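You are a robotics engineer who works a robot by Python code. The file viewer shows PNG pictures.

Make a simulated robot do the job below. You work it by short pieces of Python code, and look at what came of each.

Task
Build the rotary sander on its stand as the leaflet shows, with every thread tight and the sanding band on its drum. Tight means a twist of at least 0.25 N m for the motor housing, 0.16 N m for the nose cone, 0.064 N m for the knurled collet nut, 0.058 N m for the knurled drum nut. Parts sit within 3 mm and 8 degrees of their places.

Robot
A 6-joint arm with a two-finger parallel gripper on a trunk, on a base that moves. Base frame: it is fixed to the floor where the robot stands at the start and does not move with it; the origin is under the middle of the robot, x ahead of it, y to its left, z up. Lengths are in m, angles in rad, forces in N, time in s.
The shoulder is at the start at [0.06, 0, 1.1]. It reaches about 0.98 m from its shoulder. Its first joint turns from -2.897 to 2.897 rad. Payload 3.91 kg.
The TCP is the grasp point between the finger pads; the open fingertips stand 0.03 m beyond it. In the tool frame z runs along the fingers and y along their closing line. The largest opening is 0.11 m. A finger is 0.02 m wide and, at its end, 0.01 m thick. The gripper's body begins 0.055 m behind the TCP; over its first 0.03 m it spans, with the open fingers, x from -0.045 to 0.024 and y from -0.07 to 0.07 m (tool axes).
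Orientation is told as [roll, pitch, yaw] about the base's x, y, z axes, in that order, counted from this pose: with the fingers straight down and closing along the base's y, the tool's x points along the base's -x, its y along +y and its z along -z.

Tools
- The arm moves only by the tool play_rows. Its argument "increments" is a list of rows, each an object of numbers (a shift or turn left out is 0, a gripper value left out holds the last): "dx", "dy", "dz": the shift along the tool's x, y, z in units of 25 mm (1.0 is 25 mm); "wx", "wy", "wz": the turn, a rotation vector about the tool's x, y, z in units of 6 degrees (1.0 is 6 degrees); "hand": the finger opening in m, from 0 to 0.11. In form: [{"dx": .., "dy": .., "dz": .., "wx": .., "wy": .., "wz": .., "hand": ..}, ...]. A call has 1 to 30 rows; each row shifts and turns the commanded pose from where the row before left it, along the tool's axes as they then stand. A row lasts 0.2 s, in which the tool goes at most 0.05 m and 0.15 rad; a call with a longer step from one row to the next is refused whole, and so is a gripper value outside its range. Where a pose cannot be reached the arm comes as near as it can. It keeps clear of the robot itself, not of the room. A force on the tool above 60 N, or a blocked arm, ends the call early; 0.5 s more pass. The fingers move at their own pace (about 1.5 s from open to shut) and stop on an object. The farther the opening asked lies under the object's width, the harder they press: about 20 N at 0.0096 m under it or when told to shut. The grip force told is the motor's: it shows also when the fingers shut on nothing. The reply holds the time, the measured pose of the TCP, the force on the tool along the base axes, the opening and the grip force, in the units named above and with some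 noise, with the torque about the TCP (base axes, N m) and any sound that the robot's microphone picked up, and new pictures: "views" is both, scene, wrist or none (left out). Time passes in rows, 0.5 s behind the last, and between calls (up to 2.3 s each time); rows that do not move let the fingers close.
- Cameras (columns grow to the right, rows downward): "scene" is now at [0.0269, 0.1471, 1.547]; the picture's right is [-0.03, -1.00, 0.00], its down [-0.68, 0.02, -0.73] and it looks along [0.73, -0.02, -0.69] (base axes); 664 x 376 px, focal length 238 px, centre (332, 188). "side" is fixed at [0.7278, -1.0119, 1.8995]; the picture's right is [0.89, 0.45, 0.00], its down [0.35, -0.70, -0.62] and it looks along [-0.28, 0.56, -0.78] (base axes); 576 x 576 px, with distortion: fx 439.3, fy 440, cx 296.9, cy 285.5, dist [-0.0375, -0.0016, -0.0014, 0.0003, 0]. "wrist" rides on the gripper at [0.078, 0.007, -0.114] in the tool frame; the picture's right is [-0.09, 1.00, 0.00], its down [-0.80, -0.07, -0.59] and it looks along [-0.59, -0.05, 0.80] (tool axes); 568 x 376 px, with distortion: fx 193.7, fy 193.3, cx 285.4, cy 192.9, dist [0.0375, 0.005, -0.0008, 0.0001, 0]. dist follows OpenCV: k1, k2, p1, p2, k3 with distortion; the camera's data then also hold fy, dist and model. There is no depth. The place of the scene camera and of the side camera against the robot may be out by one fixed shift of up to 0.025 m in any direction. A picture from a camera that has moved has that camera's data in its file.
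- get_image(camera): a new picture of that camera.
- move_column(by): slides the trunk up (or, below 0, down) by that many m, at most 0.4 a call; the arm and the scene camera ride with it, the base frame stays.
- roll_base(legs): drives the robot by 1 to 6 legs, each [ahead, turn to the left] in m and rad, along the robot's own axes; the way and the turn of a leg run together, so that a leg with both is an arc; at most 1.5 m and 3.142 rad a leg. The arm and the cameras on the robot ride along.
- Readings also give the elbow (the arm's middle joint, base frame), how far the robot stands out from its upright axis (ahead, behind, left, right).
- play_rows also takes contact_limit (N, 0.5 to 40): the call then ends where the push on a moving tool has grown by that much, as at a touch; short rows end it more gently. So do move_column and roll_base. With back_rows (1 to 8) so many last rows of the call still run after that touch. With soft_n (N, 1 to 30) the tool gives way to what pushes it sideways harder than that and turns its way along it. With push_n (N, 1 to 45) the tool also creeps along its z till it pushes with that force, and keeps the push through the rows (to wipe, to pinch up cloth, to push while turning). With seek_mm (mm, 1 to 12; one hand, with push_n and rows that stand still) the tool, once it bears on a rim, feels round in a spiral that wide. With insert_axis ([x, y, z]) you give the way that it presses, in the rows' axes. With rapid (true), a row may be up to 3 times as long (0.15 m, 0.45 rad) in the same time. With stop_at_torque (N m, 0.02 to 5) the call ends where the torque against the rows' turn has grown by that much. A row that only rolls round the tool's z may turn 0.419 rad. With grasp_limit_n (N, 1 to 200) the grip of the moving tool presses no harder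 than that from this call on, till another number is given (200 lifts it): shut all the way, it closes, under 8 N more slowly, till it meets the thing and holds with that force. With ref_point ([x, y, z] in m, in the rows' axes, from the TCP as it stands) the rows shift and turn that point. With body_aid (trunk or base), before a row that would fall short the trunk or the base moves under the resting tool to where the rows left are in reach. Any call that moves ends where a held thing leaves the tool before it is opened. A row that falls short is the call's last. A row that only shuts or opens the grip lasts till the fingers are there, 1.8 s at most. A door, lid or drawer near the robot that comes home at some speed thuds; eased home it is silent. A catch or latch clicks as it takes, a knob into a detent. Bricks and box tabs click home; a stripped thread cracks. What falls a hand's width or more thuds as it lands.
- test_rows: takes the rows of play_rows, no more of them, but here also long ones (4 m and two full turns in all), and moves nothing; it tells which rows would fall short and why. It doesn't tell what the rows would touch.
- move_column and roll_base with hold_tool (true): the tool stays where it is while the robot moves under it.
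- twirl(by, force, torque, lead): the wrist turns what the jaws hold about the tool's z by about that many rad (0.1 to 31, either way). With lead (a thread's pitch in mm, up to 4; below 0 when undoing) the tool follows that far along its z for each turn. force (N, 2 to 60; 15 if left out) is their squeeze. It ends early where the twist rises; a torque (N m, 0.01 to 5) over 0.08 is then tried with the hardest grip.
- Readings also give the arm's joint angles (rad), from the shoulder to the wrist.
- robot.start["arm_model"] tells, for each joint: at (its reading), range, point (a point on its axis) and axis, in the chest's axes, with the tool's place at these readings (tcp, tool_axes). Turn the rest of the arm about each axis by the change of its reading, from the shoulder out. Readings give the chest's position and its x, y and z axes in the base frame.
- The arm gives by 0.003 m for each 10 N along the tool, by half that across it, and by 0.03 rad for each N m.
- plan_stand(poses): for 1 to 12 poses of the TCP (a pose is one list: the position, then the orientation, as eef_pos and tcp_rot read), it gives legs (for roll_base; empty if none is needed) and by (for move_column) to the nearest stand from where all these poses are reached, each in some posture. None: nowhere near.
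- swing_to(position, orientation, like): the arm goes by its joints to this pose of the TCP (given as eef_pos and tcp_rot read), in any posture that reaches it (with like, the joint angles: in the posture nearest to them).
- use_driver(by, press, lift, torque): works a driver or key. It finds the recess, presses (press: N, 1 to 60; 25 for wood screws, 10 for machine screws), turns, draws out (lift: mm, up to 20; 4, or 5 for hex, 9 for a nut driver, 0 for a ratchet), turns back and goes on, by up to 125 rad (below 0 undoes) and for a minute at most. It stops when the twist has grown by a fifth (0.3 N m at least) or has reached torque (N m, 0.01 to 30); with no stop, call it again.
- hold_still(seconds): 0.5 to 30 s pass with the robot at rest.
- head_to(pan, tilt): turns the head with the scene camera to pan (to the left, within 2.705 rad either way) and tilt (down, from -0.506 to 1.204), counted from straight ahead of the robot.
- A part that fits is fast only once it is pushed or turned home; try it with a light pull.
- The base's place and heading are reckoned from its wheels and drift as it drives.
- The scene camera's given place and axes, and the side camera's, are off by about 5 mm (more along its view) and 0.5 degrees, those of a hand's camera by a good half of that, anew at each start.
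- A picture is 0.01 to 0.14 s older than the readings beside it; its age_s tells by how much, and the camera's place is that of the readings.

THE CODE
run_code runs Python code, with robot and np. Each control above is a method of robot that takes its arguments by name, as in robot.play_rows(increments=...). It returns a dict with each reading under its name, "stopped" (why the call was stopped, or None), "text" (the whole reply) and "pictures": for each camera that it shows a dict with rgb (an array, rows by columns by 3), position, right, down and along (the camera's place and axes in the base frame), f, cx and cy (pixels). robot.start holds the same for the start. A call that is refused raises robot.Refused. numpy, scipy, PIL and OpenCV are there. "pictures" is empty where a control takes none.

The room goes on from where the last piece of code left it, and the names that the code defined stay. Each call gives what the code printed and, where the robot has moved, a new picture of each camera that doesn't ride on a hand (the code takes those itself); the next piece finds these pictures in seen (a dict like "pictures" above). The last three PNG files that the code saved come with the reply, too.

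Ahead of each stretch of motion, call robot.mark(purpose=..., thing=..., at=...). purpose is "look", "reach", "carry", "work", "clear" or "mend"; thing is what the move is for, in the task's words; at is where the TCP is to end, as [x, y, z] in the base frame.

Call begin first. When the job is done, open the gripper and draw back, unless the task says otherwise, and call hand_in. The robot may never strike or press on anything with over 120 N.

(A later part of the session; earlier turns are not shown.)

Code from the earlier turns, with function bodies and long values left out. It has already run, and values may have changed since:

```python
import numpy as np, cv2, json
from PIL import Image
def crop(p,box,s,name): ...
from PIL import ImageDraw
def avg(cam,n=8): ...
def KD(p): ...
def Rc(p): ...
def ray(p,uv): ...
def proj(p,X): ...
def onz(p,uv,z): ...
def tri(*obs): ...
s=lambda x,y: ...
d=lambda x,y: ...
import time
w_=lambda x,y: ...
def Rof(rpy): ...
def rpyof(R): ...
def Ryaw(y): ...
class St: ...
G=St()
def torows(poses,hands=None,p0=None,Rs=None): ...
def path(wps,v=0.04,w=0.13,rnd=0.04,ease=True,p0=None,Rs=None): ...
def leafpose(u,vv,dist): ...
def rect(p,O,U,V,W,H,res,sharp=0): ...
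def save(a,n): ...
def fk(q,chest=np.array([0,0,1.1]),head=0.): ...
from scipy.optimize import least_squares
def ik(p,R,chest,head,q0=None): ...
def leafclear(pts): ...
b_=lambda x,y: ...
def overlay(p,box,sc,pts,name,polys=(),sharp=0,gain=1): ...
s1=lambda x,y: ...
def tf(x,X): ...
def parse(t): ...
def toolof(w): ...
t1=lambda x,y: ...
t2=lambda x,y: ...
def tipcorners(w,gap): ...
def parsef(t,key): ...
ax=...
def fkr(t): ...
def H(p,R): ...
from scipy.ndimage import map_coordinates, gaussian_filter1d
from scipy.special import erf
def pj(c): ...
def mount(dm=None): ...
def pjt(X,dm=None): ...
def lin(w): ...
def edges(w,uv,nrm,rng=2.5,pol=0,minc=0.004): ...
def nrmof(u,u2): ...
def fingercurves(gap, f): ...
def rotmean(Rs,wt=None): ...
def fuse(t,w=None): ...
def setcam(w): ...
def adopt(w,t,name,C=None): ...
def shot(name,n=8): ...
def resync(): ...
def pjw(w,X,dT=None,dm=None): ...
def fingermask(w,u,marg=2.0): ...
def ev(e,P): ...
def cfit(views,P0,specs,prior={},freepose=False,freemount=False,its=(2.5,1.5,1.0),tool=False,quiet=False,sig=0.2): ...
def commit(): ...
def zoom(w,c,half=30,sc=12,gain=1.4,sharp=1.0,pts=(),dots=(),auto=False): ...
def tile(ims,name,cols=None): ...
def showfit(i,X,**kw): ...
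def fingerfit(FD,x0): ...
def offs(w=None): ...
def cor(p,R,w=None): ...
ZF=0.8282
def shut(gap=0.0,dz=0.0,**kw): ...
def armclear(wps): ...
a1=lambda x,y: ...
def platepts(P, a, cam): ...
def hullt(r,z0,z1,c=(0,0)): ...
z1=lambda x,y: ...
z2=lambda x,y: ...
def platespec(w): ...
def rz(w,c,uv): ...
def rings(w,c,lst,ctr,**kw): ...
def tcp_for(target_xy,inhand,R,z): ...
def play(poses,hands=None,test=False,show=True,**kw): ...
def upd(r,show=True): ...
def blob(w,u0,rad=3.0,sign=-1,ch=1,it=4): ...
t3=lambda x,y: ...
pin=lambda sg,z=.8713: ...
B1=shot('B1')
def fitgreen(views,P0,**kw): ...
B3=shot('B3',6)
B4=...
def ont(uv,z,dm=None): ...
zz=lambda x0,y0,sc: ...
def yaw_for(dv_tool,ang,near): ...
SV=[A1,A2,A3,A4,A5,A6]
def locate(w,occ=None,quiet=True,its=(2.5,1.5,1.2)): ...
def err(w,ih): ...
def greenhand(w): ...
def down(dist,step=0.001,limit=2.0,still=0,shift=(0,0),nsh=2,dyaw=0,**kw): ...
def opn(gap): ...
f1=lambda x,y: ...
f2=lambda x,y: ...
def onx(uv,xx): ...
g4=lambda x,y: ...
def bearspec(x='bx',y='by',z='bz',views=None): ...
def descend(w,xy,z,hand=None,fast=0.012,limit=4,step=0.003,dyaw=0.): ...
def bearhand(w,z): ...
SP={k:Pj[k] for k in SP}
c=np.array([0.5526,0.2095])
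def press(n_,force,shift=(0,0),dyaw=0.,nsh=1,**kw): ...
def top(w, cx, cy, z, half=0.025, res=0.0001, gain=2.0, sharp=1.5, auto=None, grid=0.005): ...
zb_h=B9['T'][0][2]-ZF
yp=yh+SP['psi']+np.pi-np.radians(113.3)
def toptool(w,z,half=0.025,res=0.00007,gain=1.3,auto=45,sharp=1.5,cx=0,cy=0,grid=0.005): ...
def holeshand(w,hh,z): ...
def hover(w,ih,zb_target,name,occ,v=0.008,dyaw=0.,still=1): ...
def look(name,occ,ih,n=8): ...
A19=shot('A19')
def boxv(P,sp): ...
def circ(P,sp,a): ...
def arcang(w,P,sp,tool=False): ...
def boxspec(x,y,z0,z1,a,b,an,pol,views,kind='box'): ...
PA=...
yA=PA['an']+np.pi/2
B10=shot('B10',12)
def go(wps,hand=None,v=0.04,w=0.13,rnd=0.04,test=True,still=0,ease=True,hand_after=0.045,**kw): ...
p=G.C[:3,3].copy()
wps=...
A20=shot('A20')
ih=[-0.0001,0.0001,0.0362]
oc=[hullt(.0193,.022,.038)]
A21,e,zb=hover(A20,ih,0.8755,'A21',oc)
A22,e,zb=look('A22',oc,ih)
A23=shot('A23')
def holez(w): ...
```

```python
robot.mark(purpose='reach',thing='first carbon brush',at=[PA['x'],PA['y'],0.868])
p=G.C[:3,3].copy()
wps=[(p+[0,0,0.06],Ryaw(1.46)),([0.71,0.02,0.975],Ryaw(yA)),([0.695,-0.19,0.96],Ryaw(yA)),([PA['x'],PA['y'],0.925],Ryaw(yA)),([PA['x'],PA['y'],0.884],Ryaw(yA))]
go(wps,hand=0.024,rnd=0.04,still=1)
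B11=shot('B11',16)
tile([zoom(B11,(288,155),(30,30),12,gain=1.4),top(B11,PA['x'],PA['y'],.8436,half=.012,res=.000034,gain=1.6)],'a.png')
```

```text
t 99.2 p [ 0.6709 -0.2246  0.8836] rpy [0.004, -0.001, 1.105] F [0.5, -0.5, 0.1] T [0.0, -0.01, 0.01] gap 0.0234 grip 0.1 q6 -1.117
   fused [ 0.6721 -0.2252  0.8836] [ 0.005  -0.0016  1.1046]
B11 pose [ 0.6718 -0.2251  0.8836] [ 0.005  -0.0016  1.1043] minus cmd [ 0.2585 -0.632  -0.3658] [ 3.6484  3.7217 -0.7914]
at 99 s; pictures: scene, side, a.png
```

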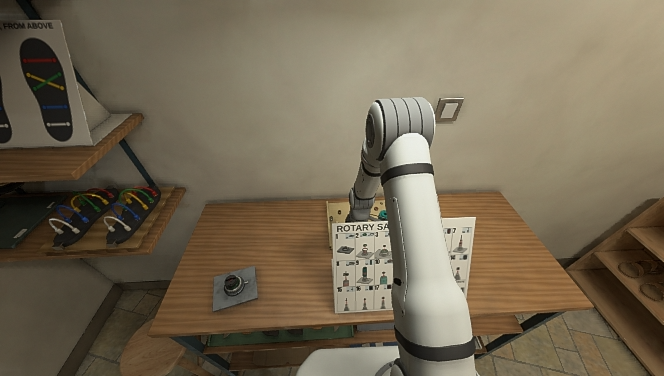

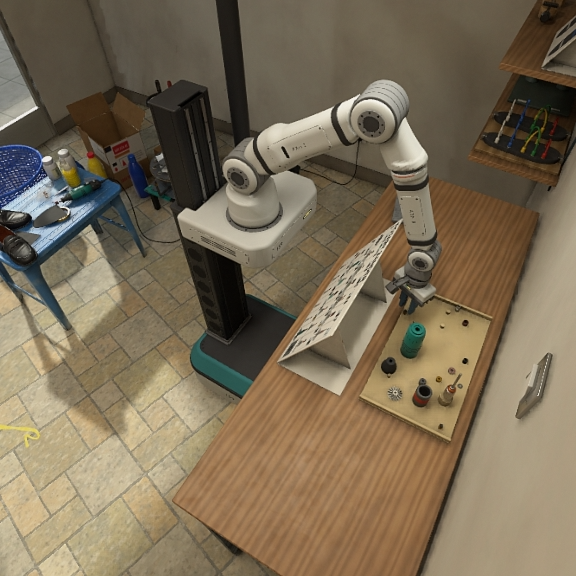

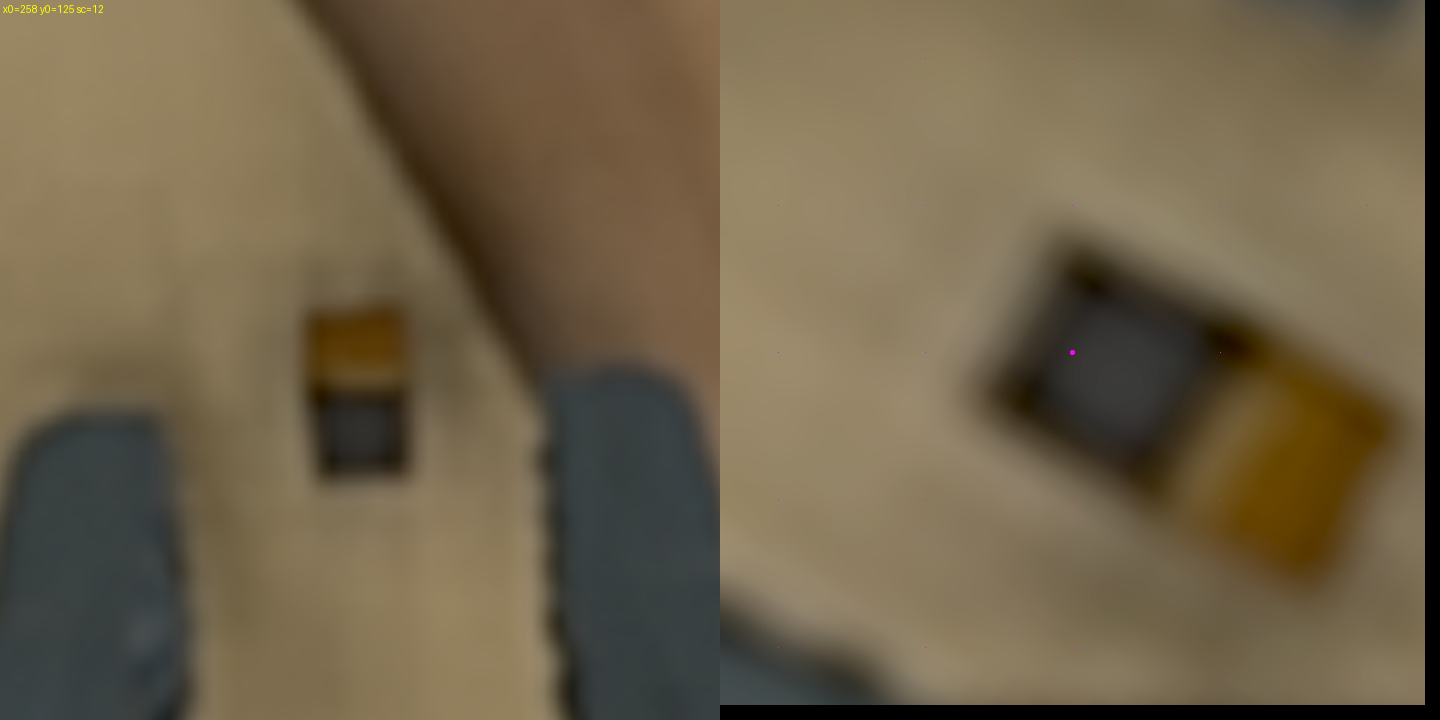

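```python
SS=16
def boxfaces(x,y,z0,z1,a,b,an,cam):
    V=boxv({},(0,0,0,0,0,0,0,(x,y,z0,z1,a,b,an))); ctr=V.mean(0); out=[]
    for f_ in((0,1,5,4),(1,2,6,5),(2,3,7,6),(3,0,4,7),(4,5,6,7)):
        F=V[list(f_)]; m=F.mean(0); out.append(F if (m-ctr)@(cam-m)>0 else None)
    return out
def render(polys,x0,y0,nx,ny):
    lab=np.zeros((ny*SS,nx*SS),np.uint8)
    for k,u in enumerate(polys):
        if u is None: continue
        for uu in (u if isinstance(u,list) else [u]):
            q=((uu-[x0,y0]+.5)*SS-.5)*16; cv2.fillPoly(lab,[np.round(q).astype(np.int32)],k+1,shift=4)
    B=[]
    for k in range(len(polys)+1):
        m=cv2.GaussianBlur((lab==k).astype(np.float32).reshape(ny*4,SS//4,nx*4,SS//4).mean((1,3)),(0,0),4*0.88); B.append(m.reshape(ny,4,nx,4).mean((1,3)))
    return np.array(B)
def synfit(views,P0,model,prior={},marg=3,freeshift=True,tool=False,step=1e-4,quiet=False):
    names=[k for k in P0 if prior.get(k,1)!=0]; n=len(names); roi=[]
    pr=lambda w,X:(pjt(X) if tool else pjw(w,X))
    def polys(w,P,sh):
        out=[]
        for F in model(P,mount()[0] if tool else w['position']):
            out.append(None if F is None else ([pr(w,g)+sh for g in F] if isinstance(F,list) else pr(w,F)+sh))
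        return out
    for w in views:
        U=np.vstack([np.vstack(u) if isinstance(u,list) else u for u in polys(w,P0,0) if u is not None]); x0,y0=np.floor(U.min(0)).astype(int)-marg-3; x1,y1=np.ceil(U.max(0)).astype(int)+marg+4
        yy,xx=np.mgrid[y0:y1,x0:x1]; hull=cv2.convexHull(U.astype(np.float32)); uv=np.c_[xx.ravel(),yy.ravel()]
        m=np.array([cv2.pointPolygonTest(hull,(float(a),float(b)),True)>-marg for a,b in uv])&fingermask(w,uv,1.5)
        roi.append((x0,y0,x1-x0,y1-y0,m,lin(w)[np.clip(yy,0,375),np.clip(xx,0,567)].reshape(-1,3),(uv-uv.mean(0))/np.ptp(uv,axis=0)))
    def un(x): P=dict(P0);P.update(zip(names,x[:n]*np.array([step*(100 if k.startswith('an') else 1) for k in names])+np.array([P0[k] for k in names]))); return P
    keep={}
    def res(x):
        P=un(x); o=[]
        for i,(w,(x0,y0,nx,ny,m,I,g)) in enumerate(zip(views,roi)):
            sh=np.zeros(2) if (i==0 or not freeshift) else x[n+2*(i-1):n+2*i]*0.15
            B=render(polys(w,P,sh),x0,y0,nx,ny).reshape(-1,nx*ny).T
            A=np.c_[B,B[:,:1]*g,B[:,:1]*g**2,B[:,0]*g[:,0]*g[:,1]]; Am=A[m]
            co=np.linalg.solve(Am.T@Am+1e-3*np.eye(A.shape[1]),Am.T@I[m]); o.append(((Am@co-I[m])/0.012).ravel()); keep[i]=(A@co,I,nx,ny,m)
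        pri=[(P[k]-P0[k])/prior.get(k,0.3 if k.startswith('an') else 0.003) for k in names]
        return np.r_[np.concatenate(o)*0.5,pri,x[n:]*0.15/0.7]
    def jac(x): return np.array([(res(x+e)-res(x-e))/2 for e in np.eye(len(x))]).T
    x=np.zeros(n+(2*(len(views)-1) if freeshift else 0))
    s_=least_squares(res,x,jac=jac,max_nfev=12); P=un(s_.x); res(s_.x); sd=np.sqrt(np.diag(np.linalg.pinv(s_.jac.T@s_.jac)))
    if not quiet: print('syn cost',round(s_.cost,1),' '.join(f'{k}={P[k]*1e3:.2f}({sd[j]*step*1e3*(100 if k.startswith("an") else 1):.2f})' for j,k in enumerate(names)))
    ims=[]
    for i in keep:
        M,I,nx,ny,m=keep[i]
        for a in(I,M*m[:,None]):
            a=(255*np.clip(a.reshape(ny,nx,3)/np.percentile(I,99),0,1)**(1/2.0)).astype(np.uint8); sc=max(1,int(300/max(nx,ny))); ims.append(Image.fromarray(a).resize((nx*sc,ny*sc),Image.BICUBIC))
    G.syn=ims; return P
def brushmodel(P,cam): return boxfaces(P['x'],P['y'],P['z0'],P['z0']+P['h1'],P['a'],P['b'],P['an'],cam)+boxfaces(P['x'],P['y'],P['z0']+P['h1'],P['z0']+P['h'],P['a']-P['d'],P['b']-P['d'],P['an'],cam)
t0=time.time()
PBr=synfit([B11,B1,B3,B4],dict(x=.6712,y=-.2248,z0=ZF,h1=.0115,h=.0145,a=.007,b=.007,d=.0004,an=-.465),brushmodel,prior=dict(z0=0))
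print(time.time()-t0); tile(G.syn,'a.png',4)
```

```text
syn cost 461.0 x=671.61(0.06) y=-225.33(0.06) h1=11.33(0.09) h=16.35(0.09) a=7.49(0.04) b=6.93(0.05) d=0.47(0.04) an=-471.58(3.68)
14.633044004440308
at 99 s; pictures: a.png
```

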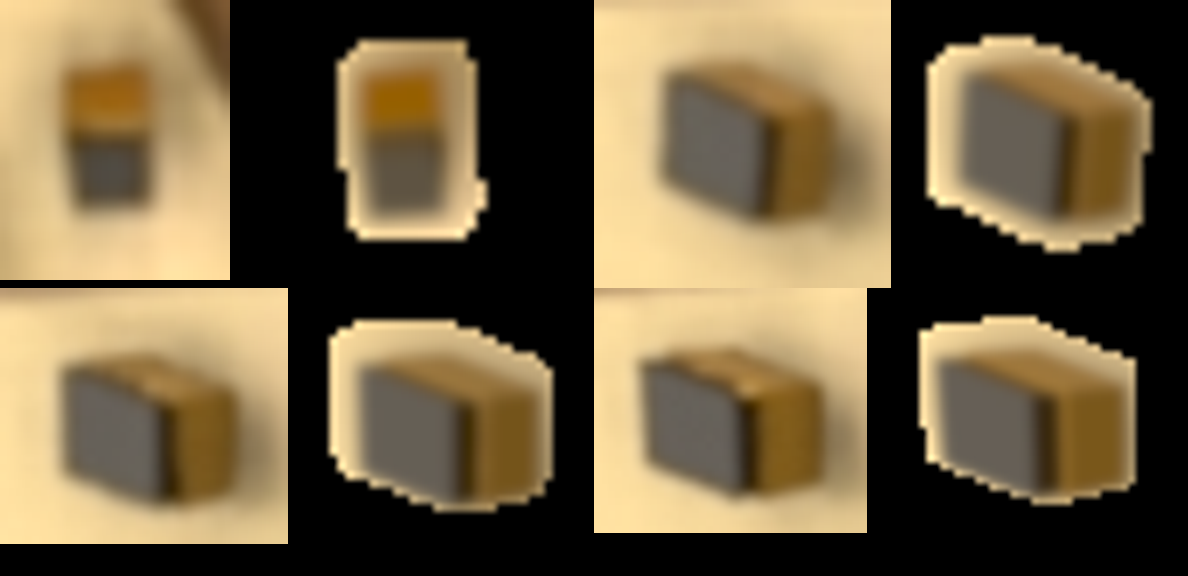

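```python
yA2=yA+np.pi/2
p=G.C[:3,3]+[0,0,-0.003]
go([(p,Ryaw(yA2))],w=0.145,hand=0.02,still=1)
B12=shot('B12',16)
PBr2=synfit([B12,B11,B1,B4],dict(PBr),brushmodel,prior=dict(z0=0))
tile(G.syn,'a.png',4)
for w in(B11,B12): synfit([w],dict(PBr2),brushmodel,prior=dict(z0=0,h=0,h1=0,d=0))
```

```text
t 101.9 p [ 0.6716 -0.2245  0.8812] rpy [0.002, -0.001, 2.681] F [-0.8, 0.2, 0.3] T [0.0, 0.02, 0.04] gap 0.0204 grip 0.0 q6 -2.683
   fused [ 0.6728 -0.225   0.8815] [ 0.0012 -0.0016  2.682 ]
B12 pose [ 0.6727 -0.2245  0.8816] [ 0.0015 -0.0018  2.682 ] minus cmd [ 1.1458 -0.0205  0.5705] [-0.5465  2.2562  6.1409]
syn cost 361.7 x=672.46(0.07) y=-225.10(0.07) h1=12.72(0.14) h=16.93(0.09) a=7.69(0.03) b=7.32(0.04) d=0.67(0.04) an=-465.52(3.49)
syn cost 29.8 x=670.95(0.12) y=-225.75(0.08) a=8.14(0.19) b=6.62(0.24) an=-422.44(24.84)
syn cost 54.8 x=672.71(0.14) y=-225.26(0.15) a=7.88(0.36) b=7.64(0.24) an=-358.78(35.42)
at 102 s; pictures: scene, side, a.png
```

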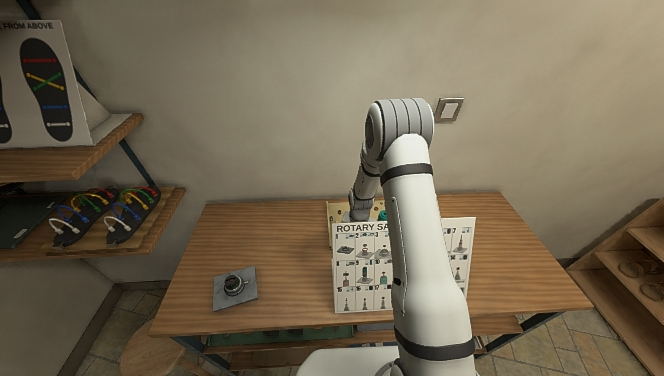

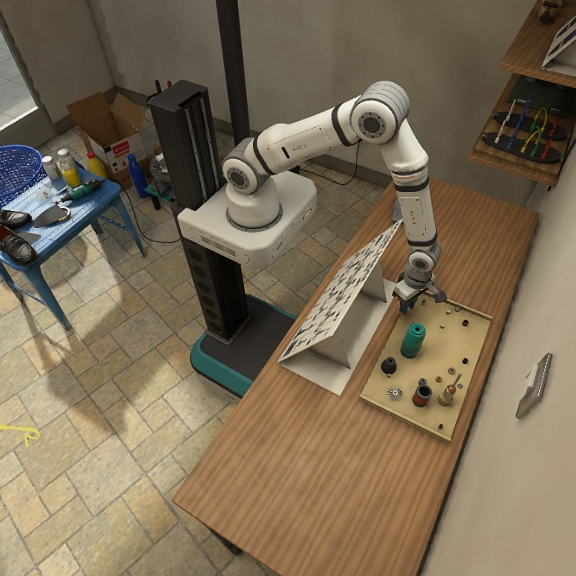

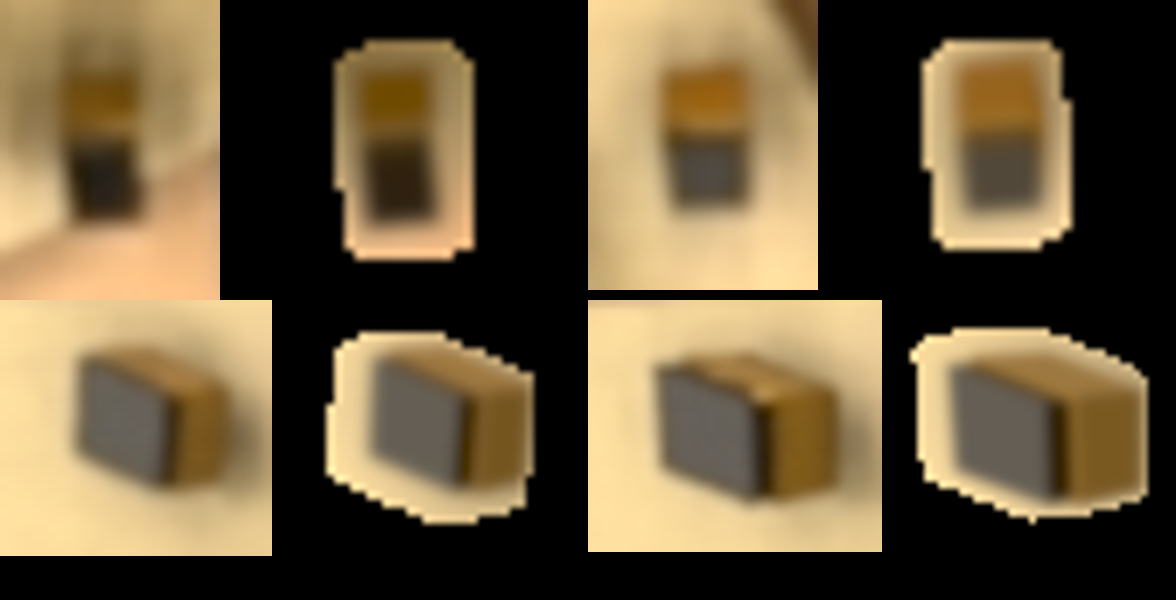

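```python
def profile(w,X0,dirv,half=0.009,n=181):
    t=np.linspace(-half,half,n); u=pjw(w,np.array(X0)+t[:,None]*np.array(dirv)); L=lin(w)
    return t,np.stack([map_coordinates(L[...,k],[u[:,1],u[:,0]],order=3) for k in range(3)],1)
def width(t,v):
    f=lambda q:(q[0]+q[6]*(t+.004))*.5*(1-erf((t-q[3])/q[5]/2**.5))+(q[2]+q[7]*(t-.004))*.5*(1+erf((t-q[4])/q[5]/2**.5))+q[1]*.5*(erf((t-q[3])/q[5]/2**.5)-erf((t-q[4])/q[5]/2**.5))
    s_=least_squares(lambda q:f(q)-v,[v[0],v[len(v)//2],v[-1],-.0035,.0035,.0008,0,0],x_scale=[.1,.1,.1,1e-3,1e-3,1e-4,10,10]); q=s_.x; return round((q[4]-q[3])*1e3,2),round((q[4]+q[3])/2*1e3,2),round(q[5]*1e3,2)
for w,yw,cc in((B11,yA,(.6713,-.2255)),(B12,yA2,(.6727,-.2252))):
    R=Ryaw(yw); ex,ey=R[:,0],R[:,1]; ctr=np.array([cc[0],cc[1],0])
    for nm,X in(('top far',ctr+[0,0,.8445]-ex*.001),('top',ctr+[0,0,.8445]),('top near',ctr+[0,0,.8445]+ex*.002),('brass hi',ctr+[0,0,.8365]+ex*.0036),('brass mid',ctr+[0,0,.834]+ex*.0036),('brass lo',ctr+[0,0,.832]+ex*.0036)):
        t,v=profile(w,X,ey,0.0068); print(nm,[width(t,v[:,k]) for k in(1,2)])
tile([zoom(w,pjw(w,[.672,-.2252,.838])[0],14,24,gain=1.3,sharp=1,auto=99) for w in(B11,B12)],'a.png')
```

```text
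top far [(np.float64(7.68), np.float64(0.15), np.float64(0.77)), (np.float64(7.76), np.float64(0.16), np.float64(0.65))]
top [(np.float64(7.94), np.float64(0.19), np.float64(0.78)), (np.float64(8.05), np.float64(0.23), np.float64(0.66))]
top near [(np.float64(7.98), np.float64(0.18), np.float64(0.75)), (np.float64(8.14), np.float64(0.22), np.float64(0.64))]
brass hi [(np.float64(7.92), np.float64(0.09), np.float64(0.7)), (np.float64(8.07), np.float64(0.05), np.float64(0.76))]
brass mid [(np.float64(7.81), np.float64(0.12), np.float64(0.68)), (np.float64(8.01), np.float64(0.07), np.float64(0.71))]
brass lo [(np.float64(7.87), np.float64(0.08), np.float64(0.71)), (np.float64(7.97), np.float64(0.03), np.float64(0.72))]
top far [(np.float64(7.13), np.float64(-0.16), np.float64(0.74)), (np.float64(7.29), np.float64(-0.14), np.float64(0.66))]
top [(np.float64(7.04), np.float64(-0.21), np.float64(0.72)), (np.float64(7.2), np.float64(-0.19), np.float64(0.63))]
top near [(np.float64(6.82), np.float64(-0.24), np.float64(0.7)), (np.float64(6.93), np.float64(-0.22), np.float64(0.61))]
brass hi [(np.float64(7.16), np.float64(-0.04), np.float64(0.64)), (np.float64(7.49), np.float64(-0.03), np.float64(0.7))]
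brass mid [(np.float64(7.34), np.float64(0.06), np.float64(0.76)), (np.float64(7.67), np.float64(0.0), np.float64(0.75))]
brass lo [(np.float64(7.41), np.float64(0.02), np.float64(0.76)), (np.float64(7.73), np.float64(0.01), np.float64(0.8))]
at 102 s; pictures: a.png
```

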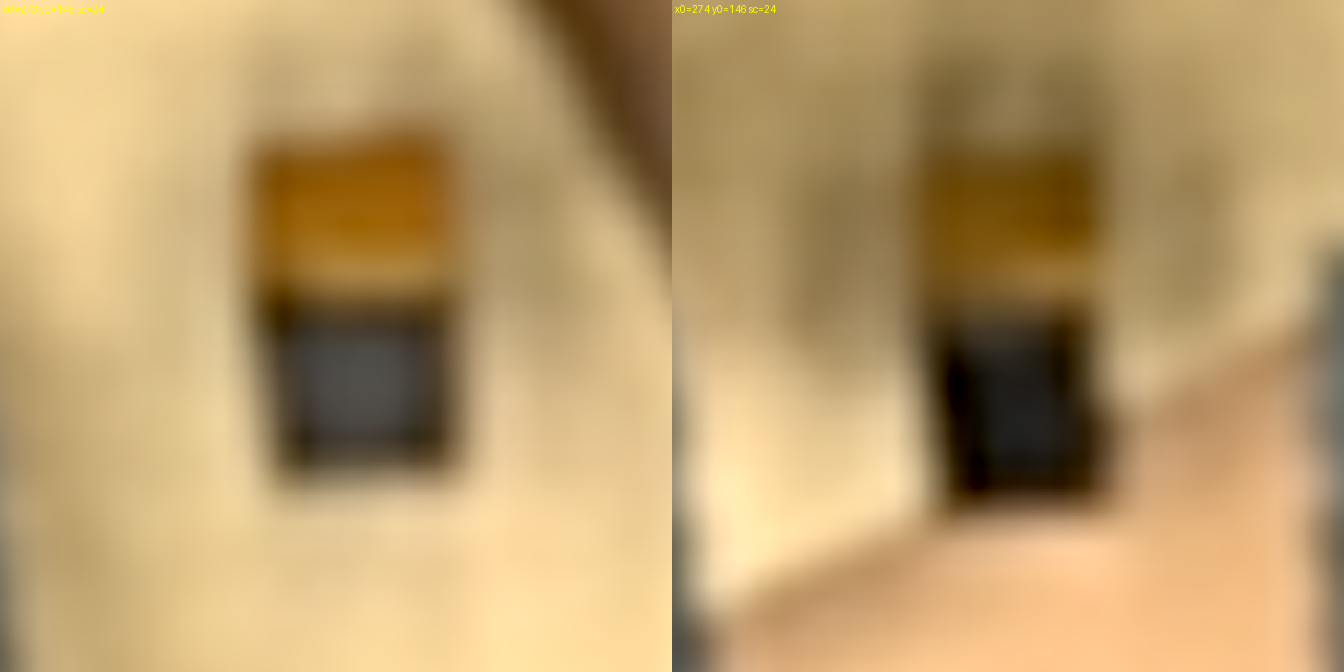

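```python
psi=SP['psi']; et=np.array([np.cos(psi),np.sin(psi),0]); er=np.array([-np.sin(psi),np.cos(psi),0]); C3=np.r_[c,0]
import matplotlib; matplotlib.use('Agg'); import matplotlib.pyplot as plt
fig,ax=plt.subplots(2,2,figsize=(14,9))
for w,ls in((A19,'-'),(A23,'--')):
    for j,sg in enumerate((1,-1)):
        for rr in(.009,.011,.0125):
            t,v=profile(w,C3+sg*rr*er+[0,0,.8837],et,0.008); ax[0,j].plot(t*1e3,v[:,1],ls)
        for tt in(-.002,0,.002):
            t,v=profile(w,C3+sg*.012*er+tt*et+[0,0,.8812],sg*er,0.008); ax[1,j].plot(t*1e3+12,v[:,1],ls)
for a_ in ax.ravel(): a_.grid(); a_.set_ylim(0,.1); a_.xaxis.set_major_locator(plt.MultipleLocator(1))
plt.tight_layout(); plt.savefig('a.png',dpi=90); plt.close()
```

```text
Traceback (most recent call last):
  File "code69", line 3, in <module>
    import matplotlib; matplotlib.use('Agg'); import matplotlib.pyplot as plt
    ^^^^^^^^^^^^^^^^^
ModuleNotFoundError: No module named 'matplotlib'
at 102 s; pictures: none, as the robot has not moved
```

```python
def plot(curves,xr,yr,size=(700,400),dx=1):
    im=Image.new('RGB',size,'white'); dr=ImageDraw.Draw(im); X=lambda x:(x-xr[0])/(xr[1]-xr[0])*size[0]; Y=lambda y:size[1]*(1-(y-yr[0])/(yr[1]-yr[0]))
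    for g_ in np.arange(np.ceil(xr[0]),xr[1],dx): dr.line([X(g_),0,X(g_),size[1]],fill=(215,215,215)); dr.text((X(g_)+2,size[1]-12),f'{g_:g}',fill='black')
    for k,(x,y) in enumerate(curves): dr.line(list(zip(X(x),Y(y))),fill=['red','green','blue','orange','purple','black'][k%6],width=2)
    return im
ims=[]
for sg in(1,-1):
    cs=[]
    for w in(A19,A23):
        for rr in(.0095,.011,.0125):
            t,v=profile(w,C3+sg*rr*er+[0,0,.8837],et,0.008); cs.append((t*1e3,v[:,1]))
    ims.append(plot(cs,(-8,8),(0,.13)))
for sg in(1,-1):
    cs=[]
    for w in(A19,A23):
        for tt in(-.002,0,.002):
            t,v=profile(w,C3+sg*.012*er+tt*et+[0,0,.8812],sg*er,0.008); cs.append((t*1e3+12,v[:,1]))
    ims.append(plot(cs,(4,20),(0,.13)))
tile(ims,'a.png',2)
def plan(w,ctr,z,u,half=0.02,res=0.00006,**kw):
    u=np.array(u); v=np.array([u[1],-u[0],0]); a=rect(w,np.array([ctr[0],ctr[1],z])-u*half-v*half,u,v,2*half,2*half,res,kw.get('sharp',1.5)).astype(float)
    im=Image.fromarray((255*np.clip(a/np.percentile(a,kw.get('auto',70)),0,1)**(1/kw.get('gain',1.3))).astype(np.uint8)); dr=ImageDraw.Draw(im); g_=kw.get('grid',.002)
    for i in np.arange(-int(half/g_),int(half/g_)+1):
        for j in np.arange(-int(half/g_),int(half/g_)+1):
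            x,y=(half+i*g_)/res,(half+j*g_)/res; k=2 if not(i or j) else .7; dr.ellipse([x-k,y-k,x+k,y+k],fill=(255,0,255) if i%5 and j%5 else (0,200,255))
    return im
tile([plan(A19,c,z,er) for z in(.8837,.8812)],'b.png')
```

```text
at 102 s; pictures: a.png, b.png
```

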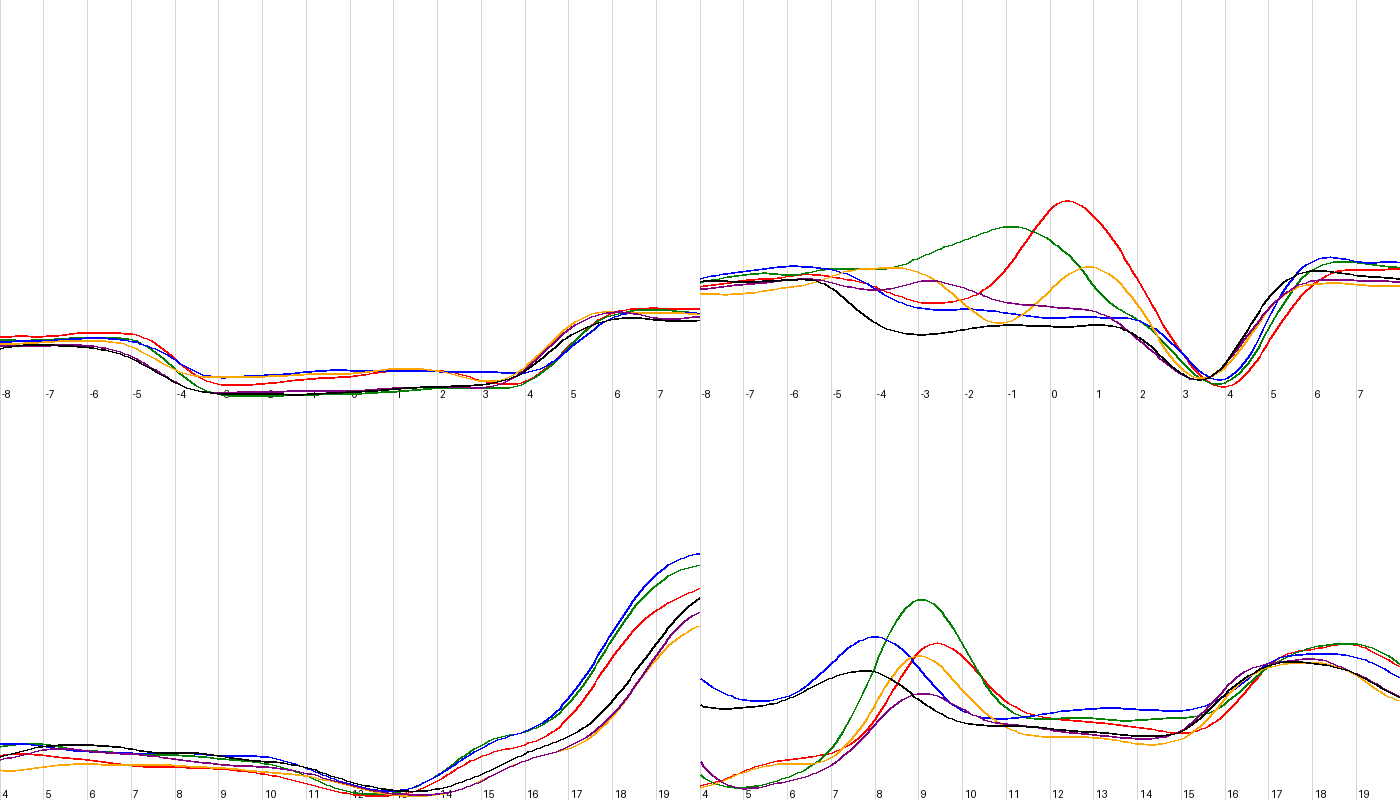

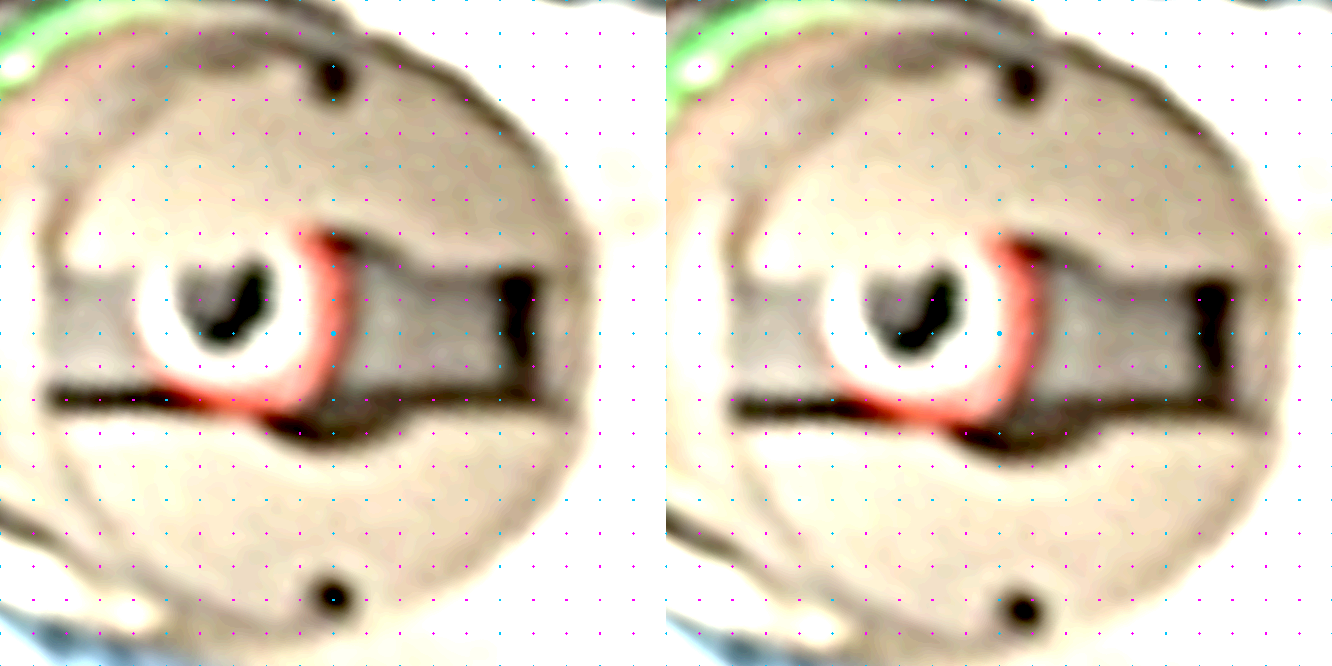

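```python
r=descend(B12,(0.6725,-0.2252),0.8688,hand=0.016,step=0.003)
assert not r['stopped']
shut()
B13=shot('B13',8); zb_b=B13['T'][0][2]-ZF; print(zb_b)
RP=0.0112
pk=[c+RP*er[:2],c-RP*er[:2]]
yk=psi+np.pi
robot.mark(purpose='carry',thing='first carbon brush',at=[pk[0][0],pk[0][1],0.915])
p=G.C[:3,3].copy()
wps=[(p+[0,0,0.05],Ryaw(yA2)),([0.695,-0.17,0.96],Ryaw(yA2)),([0.70,0.02,0.97],Ryaw(2.9)),([pk[0][0],pk[0][1],0.965],Ryaw(yk)),([pk[0][0],pk[0][1],0.936],Ryaw(yk))]
armclear(wps)
go(wps,rnd=0.04,still=1)
A24=shot('A24',12); locate(A24,[])
tile([zoom(B13,(288,165),(20,30),12,gain=1.4,auto=99),zoom(A24,(288,160),(40,30),12,gain=1.6,auto=97)],'a.png')
```

```text
t 103.3 p [ 0.6722 -0.2261  0.8677] rpy [0.001, -0.003, 2.674] F [-0.5, -0.2, -0.3] T [-0.02, -0.01, -0.02] gap 0.0158 grip 0.1 q6 -2.676
   fused [ 0.6728 -0.2257  0.8681] [ 0.0013 -0.0035  2.675 ]
t 104.1 p [ 0.6724 -0.2261  0.8674] rpy [0.001, -0.003, 2.674] F [0.05, 0.23, -0.14] T [-0.01, 0.03, -0.03] gap 0.007 grip 20.1 q6 -2.677
   fused [ 0.6735 -0.2257  0.8682] [ 0.0007 -0.0024  2.6756]
B13 pose [ 0.6731 -0.2256  0.8681] [ 0.0012 -0.0023  2.675 ] minus cmd [ 1.7276 -0.4222 -0.0852] [-0.0298  2.606  -0.8555]
0.039944299278098505
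arm axis clear 0.088 camera/body clear 0.111
t 108.0 p [0.55   0.2179 0.9356] rpy [-0.004, 0.0, -2.944] F [0.0, 0.2, 0.6] T [0.02, 0.01, -0.01] gap 0.007 grip 19.5 q6 -2.466
   fused [0.5512 0.2185 0.9366] [-0.0043  0.0009 -2.9446]
A24 pose [0.5511 0.2187 0.9365] [-0.0037  0.0011 -2.9447] minus cmd [ 0.6913 -1.8003  0.4531] [ 3.8097 -0.3059 -3.0177]
located n 128 dT [-0.6404 -0.1008  0.9543 -0.2895  0.7515 -0.1945]
at 108 s; pictures: scene, side, a.png
```

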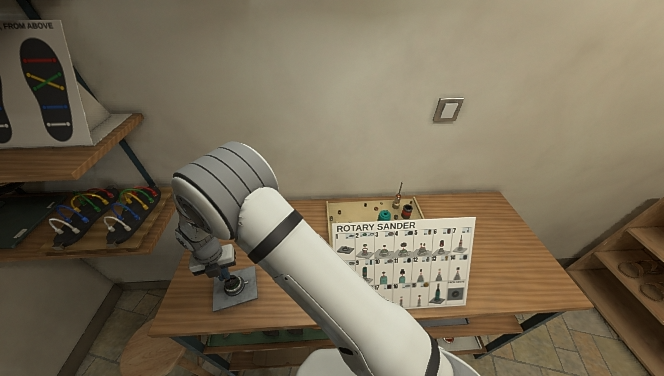

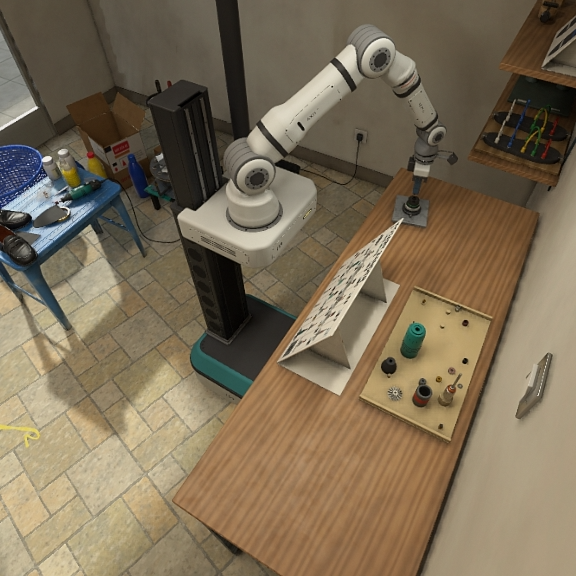

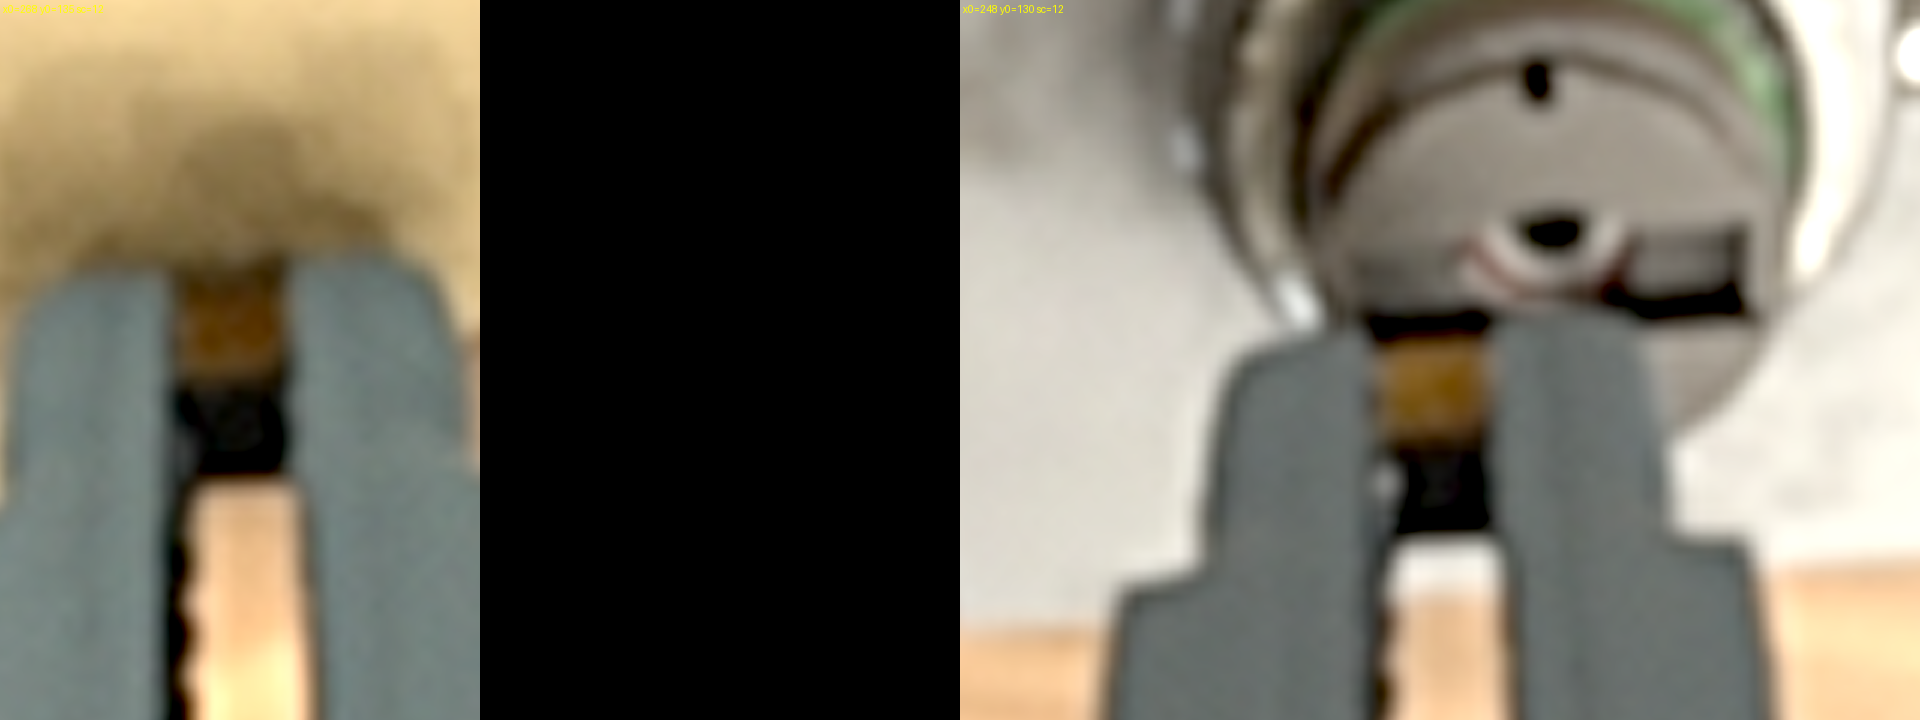

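```python
def brushhand(w,zb,h=.0163,a=.0077):
    X=np.array([[a/2,yy,zb] for yy in(-.0015,0,.0015)]); u=pjt(X); n=np.tile([0,1.],(3,1)); e1,ok1,_=edges(w,u,n,2.5,[1,0.3,-0.8])
    X2=np.array([[-a/2+.0003,yy,zb-h] for yy in(-.0015,0,.0015)]); e2,ok2,_=edges(w,pjt(X2),n,2.5,1)
    x1=np.mean([ont(q,zb)[0] for q in e1]); x2=np.mean([ont(q,zb-h)[0] for q in e2]); print('near bottom x',x1*1e3,ok1,'far top x',x2*1e3,ok2); return x1,x2
brushhand(A24,zb_b); brushhand(B13,zb_b)
Pj=cfit(SV,dict(SP),[platespec(w) for w in SV],prior=dict(psi=.1,pt=0),freepose=True,freemount=True,its=(1.2,),quiet=True)
print(Pj,G.fit['dm']*1e3,G.fit['dT'][-1]*1e3)
tile([plan(w,c,.8837,er) for w in(A24,A23)],'a.png')
```

```text
near bottom x 3.33116993075692 [ True  True  True] far top x -3.7067083383287938 [ True  True  True]
near bottom x 2.040178219159546 [False False False] far top x -3.75815368311203 [ True  True  True]
{'sx': np.float64(0.5526556302839238), 'sy': np.float64(0.20970517802901117), 'pz': np.float64(0.8306356218343154), 'pt': 0.0, 'pa': np.float64(0.05949909163266359), 'pb': np.float64(0.06966042437788568), 'psi': np.float64(0.20010570911438774)} [ 0.506  -1.9348  2.2656 -3.1854 -0.3565  2.7103] [-0.3255  0.1202  0.9276 -0.211   0.6112 -0.8023]
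at 108 s; pictures: a.png
```

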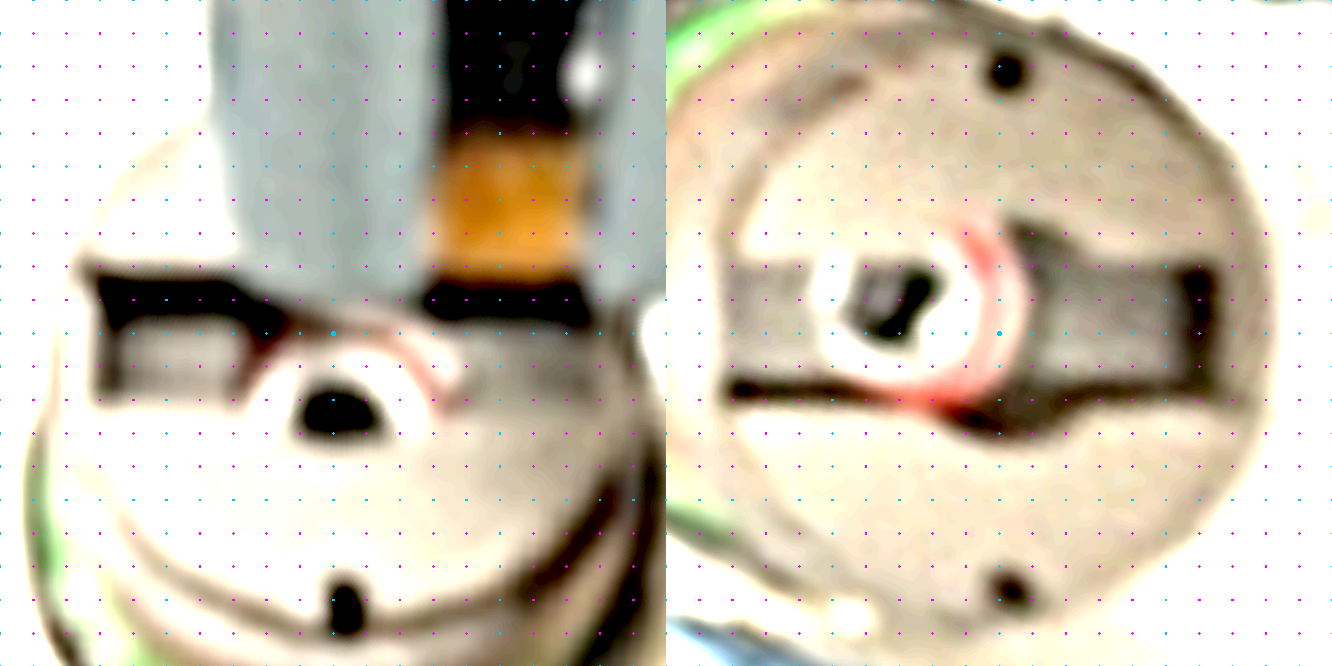

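```python
commit(); SP={k:Pj[k] for k in SP}; c=np.array([SP['sx']+.0002,SP['sy']-.00007]); C3=np.r_[c,0]; print(c)
G.tgt=np.zeros(2)
def err(w,ih):
    X=w['T'][0]+w['T'][1]@np.array(ih); return X[:2]-c-G.tgt, X[2]
G.tgt=0.0115*er[:2]
ih=[-0.0001,0.0,zb_b]
A25,e,zb=hover(A24,ih,0.8865,'A25',[])
r=down(0.014,0.001,2.5,shift=-e*0.8,nsh=1)
A26,e,zb=look('A26',[],ih); brushhand(A26,zb_b)
tile([zoom(w,(292,160),(30,30),12,gain=1.6,auto=97) for w in(A25,A26)],'a.png')
```

```text
[0.5529 0.2096]
t 108.9 p [0.5503 0.2217 0.9246] rpy [-0.002, 0.0, -2.944] F [-0.9, 0.8, -0.1] T [0.05, -0.02, -0.01] gap 0.007 grip 19.8 q6 -2.463
   fused [0.5516 0.2219 0.9253] [-0.0034  0.001  -2.9446]
A25 pose [0.5513 0.2219 0.9253] [-0.0033  0.0007 -2.945 ] minus cmd [ 0.9908 -0.5638  0.267 ] [ 3.4174 -0.0345 -3.3314]
located n 130 dT [-0.2598 -0.0864  0.2219 -0.0903  0.3991 -0.3851]
err [0.3627 1.019 ] 0.8856082010192451
t 110.0 p [0.5498 0.2204 0.924 ] rpy [-0.002, 0.0, -2.944] F [-0.3, 0.7, 0.4] T [0.0, 0.04, 0.01] gap 0.007 grip 20.1 q6 -2.464
   >> stopped in row 3: the force on the tool changed by as much as was asked; the commanded pose now lies on the row's line, as far along as the tool got
   fused [0.5514 0.2204 0.9245] [-0.0038  0.0008 -2.9457]
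A26 pose [0.5512 0.2209 0.9244] [-0.003   0.0011 -2.9458] minus cmd [ 1.2068 -0.7128  0.1256] [ 3.172  -0.5286 -4.1475]
located n 130 dT [-0.3567 -0.4242  0.116  -0.4637  0.7435  0.6717]
err [ 0.1974 -0.3077] bottom z 0.8846
near bottom x 2.3950884807893518 [False False False] far top x -3.717142269543857 [ True  True  True]
at 110 s; pictures: scene, side, a.png
```

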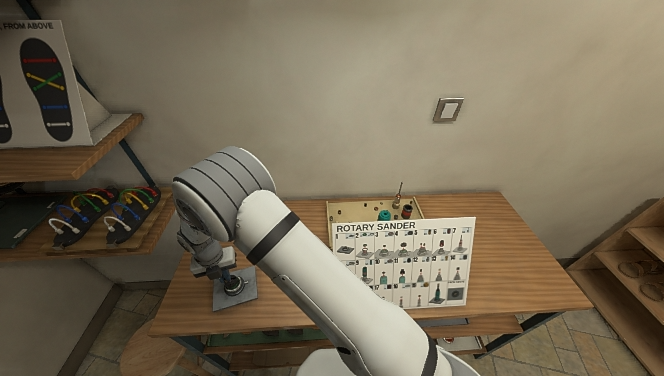

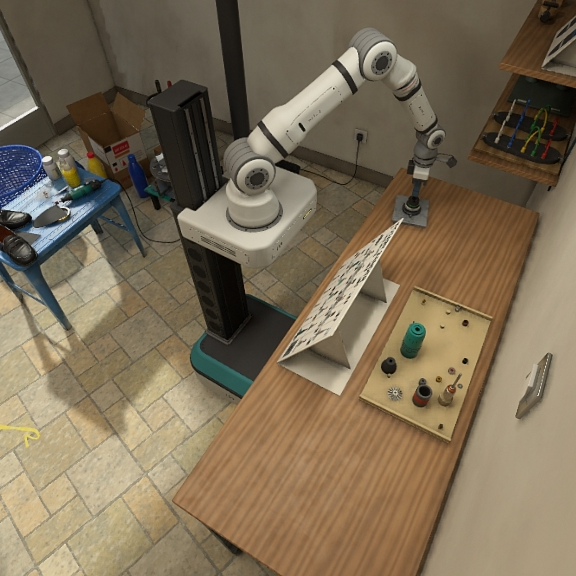

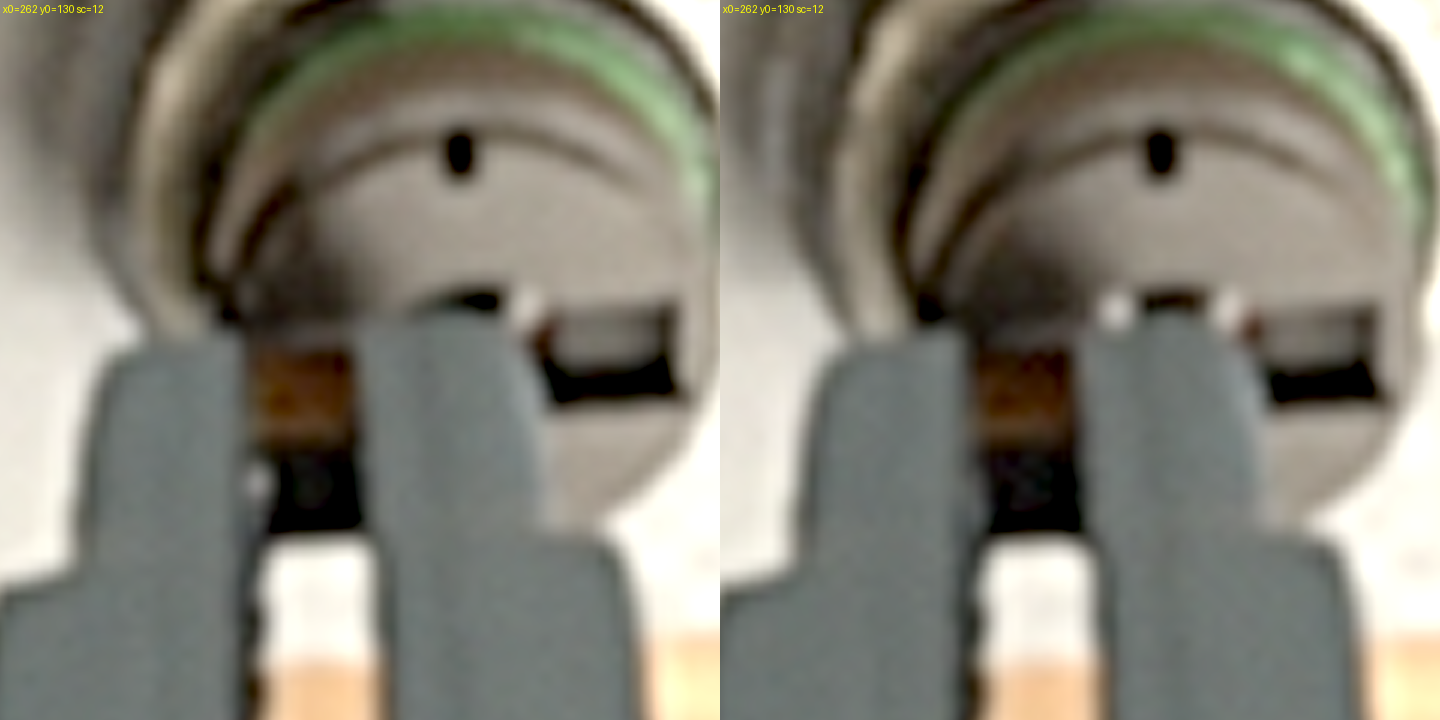

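```python
p=G.C[:3,3].copy(); R=G.C[:3,:3].copy(); sh=0.001*et+0.0002*er
ps=[(p+sh+[0,0,0.0008],R),(p+sh+[0,0,0.0008],R)]+[(p+sh-[0,0,0.001*i],R) for i in range(12)]
r=play(ps,contact_limit=2.5)
A27,e,zb=look('A27',[],ih); brushhand(A27,zb_b)
tile([zoom(w,(292,160),(30,30),12,gain=1.6,auto=97) for w in(A27,)],'a.png')
```

```text
t 113.5 p [0.5495 0.2208 0.9147] rpy [-0.002, 0.0, -2.944] F [0.0, -0.2, 1.1] T [-0.02, -0.03, -0.02] gap 0.007 grip 20.5 q6 -2.464
   >> stopped in row 14: the force on the tool changed by as much as was asked; the commanded pose now lies on the row's line, as far along as the tool got
   fused [0.5512 0.2205 0.9145] [-0.0023 -0.001  -2.9457]
A27 pose [0.5512 0.2207 0.9146] [-0.0019 -0.0006 -2.9458] minus cmd [ 0.2612 -1.3495  0.2759] [ 1.7852  0.9449 -4.1037]
located n 128 dT [ 0.6206  0.6719  0.5224  0.6926 -0.3037  0.5213]
err [1.1525 0.5371] bottom z 0.8752
near bottom x 0.8914915367542372 [False False False] far top x -4.53724864645159 [False  True  True]
at 113 s; pictures: scene, side, a.png
```

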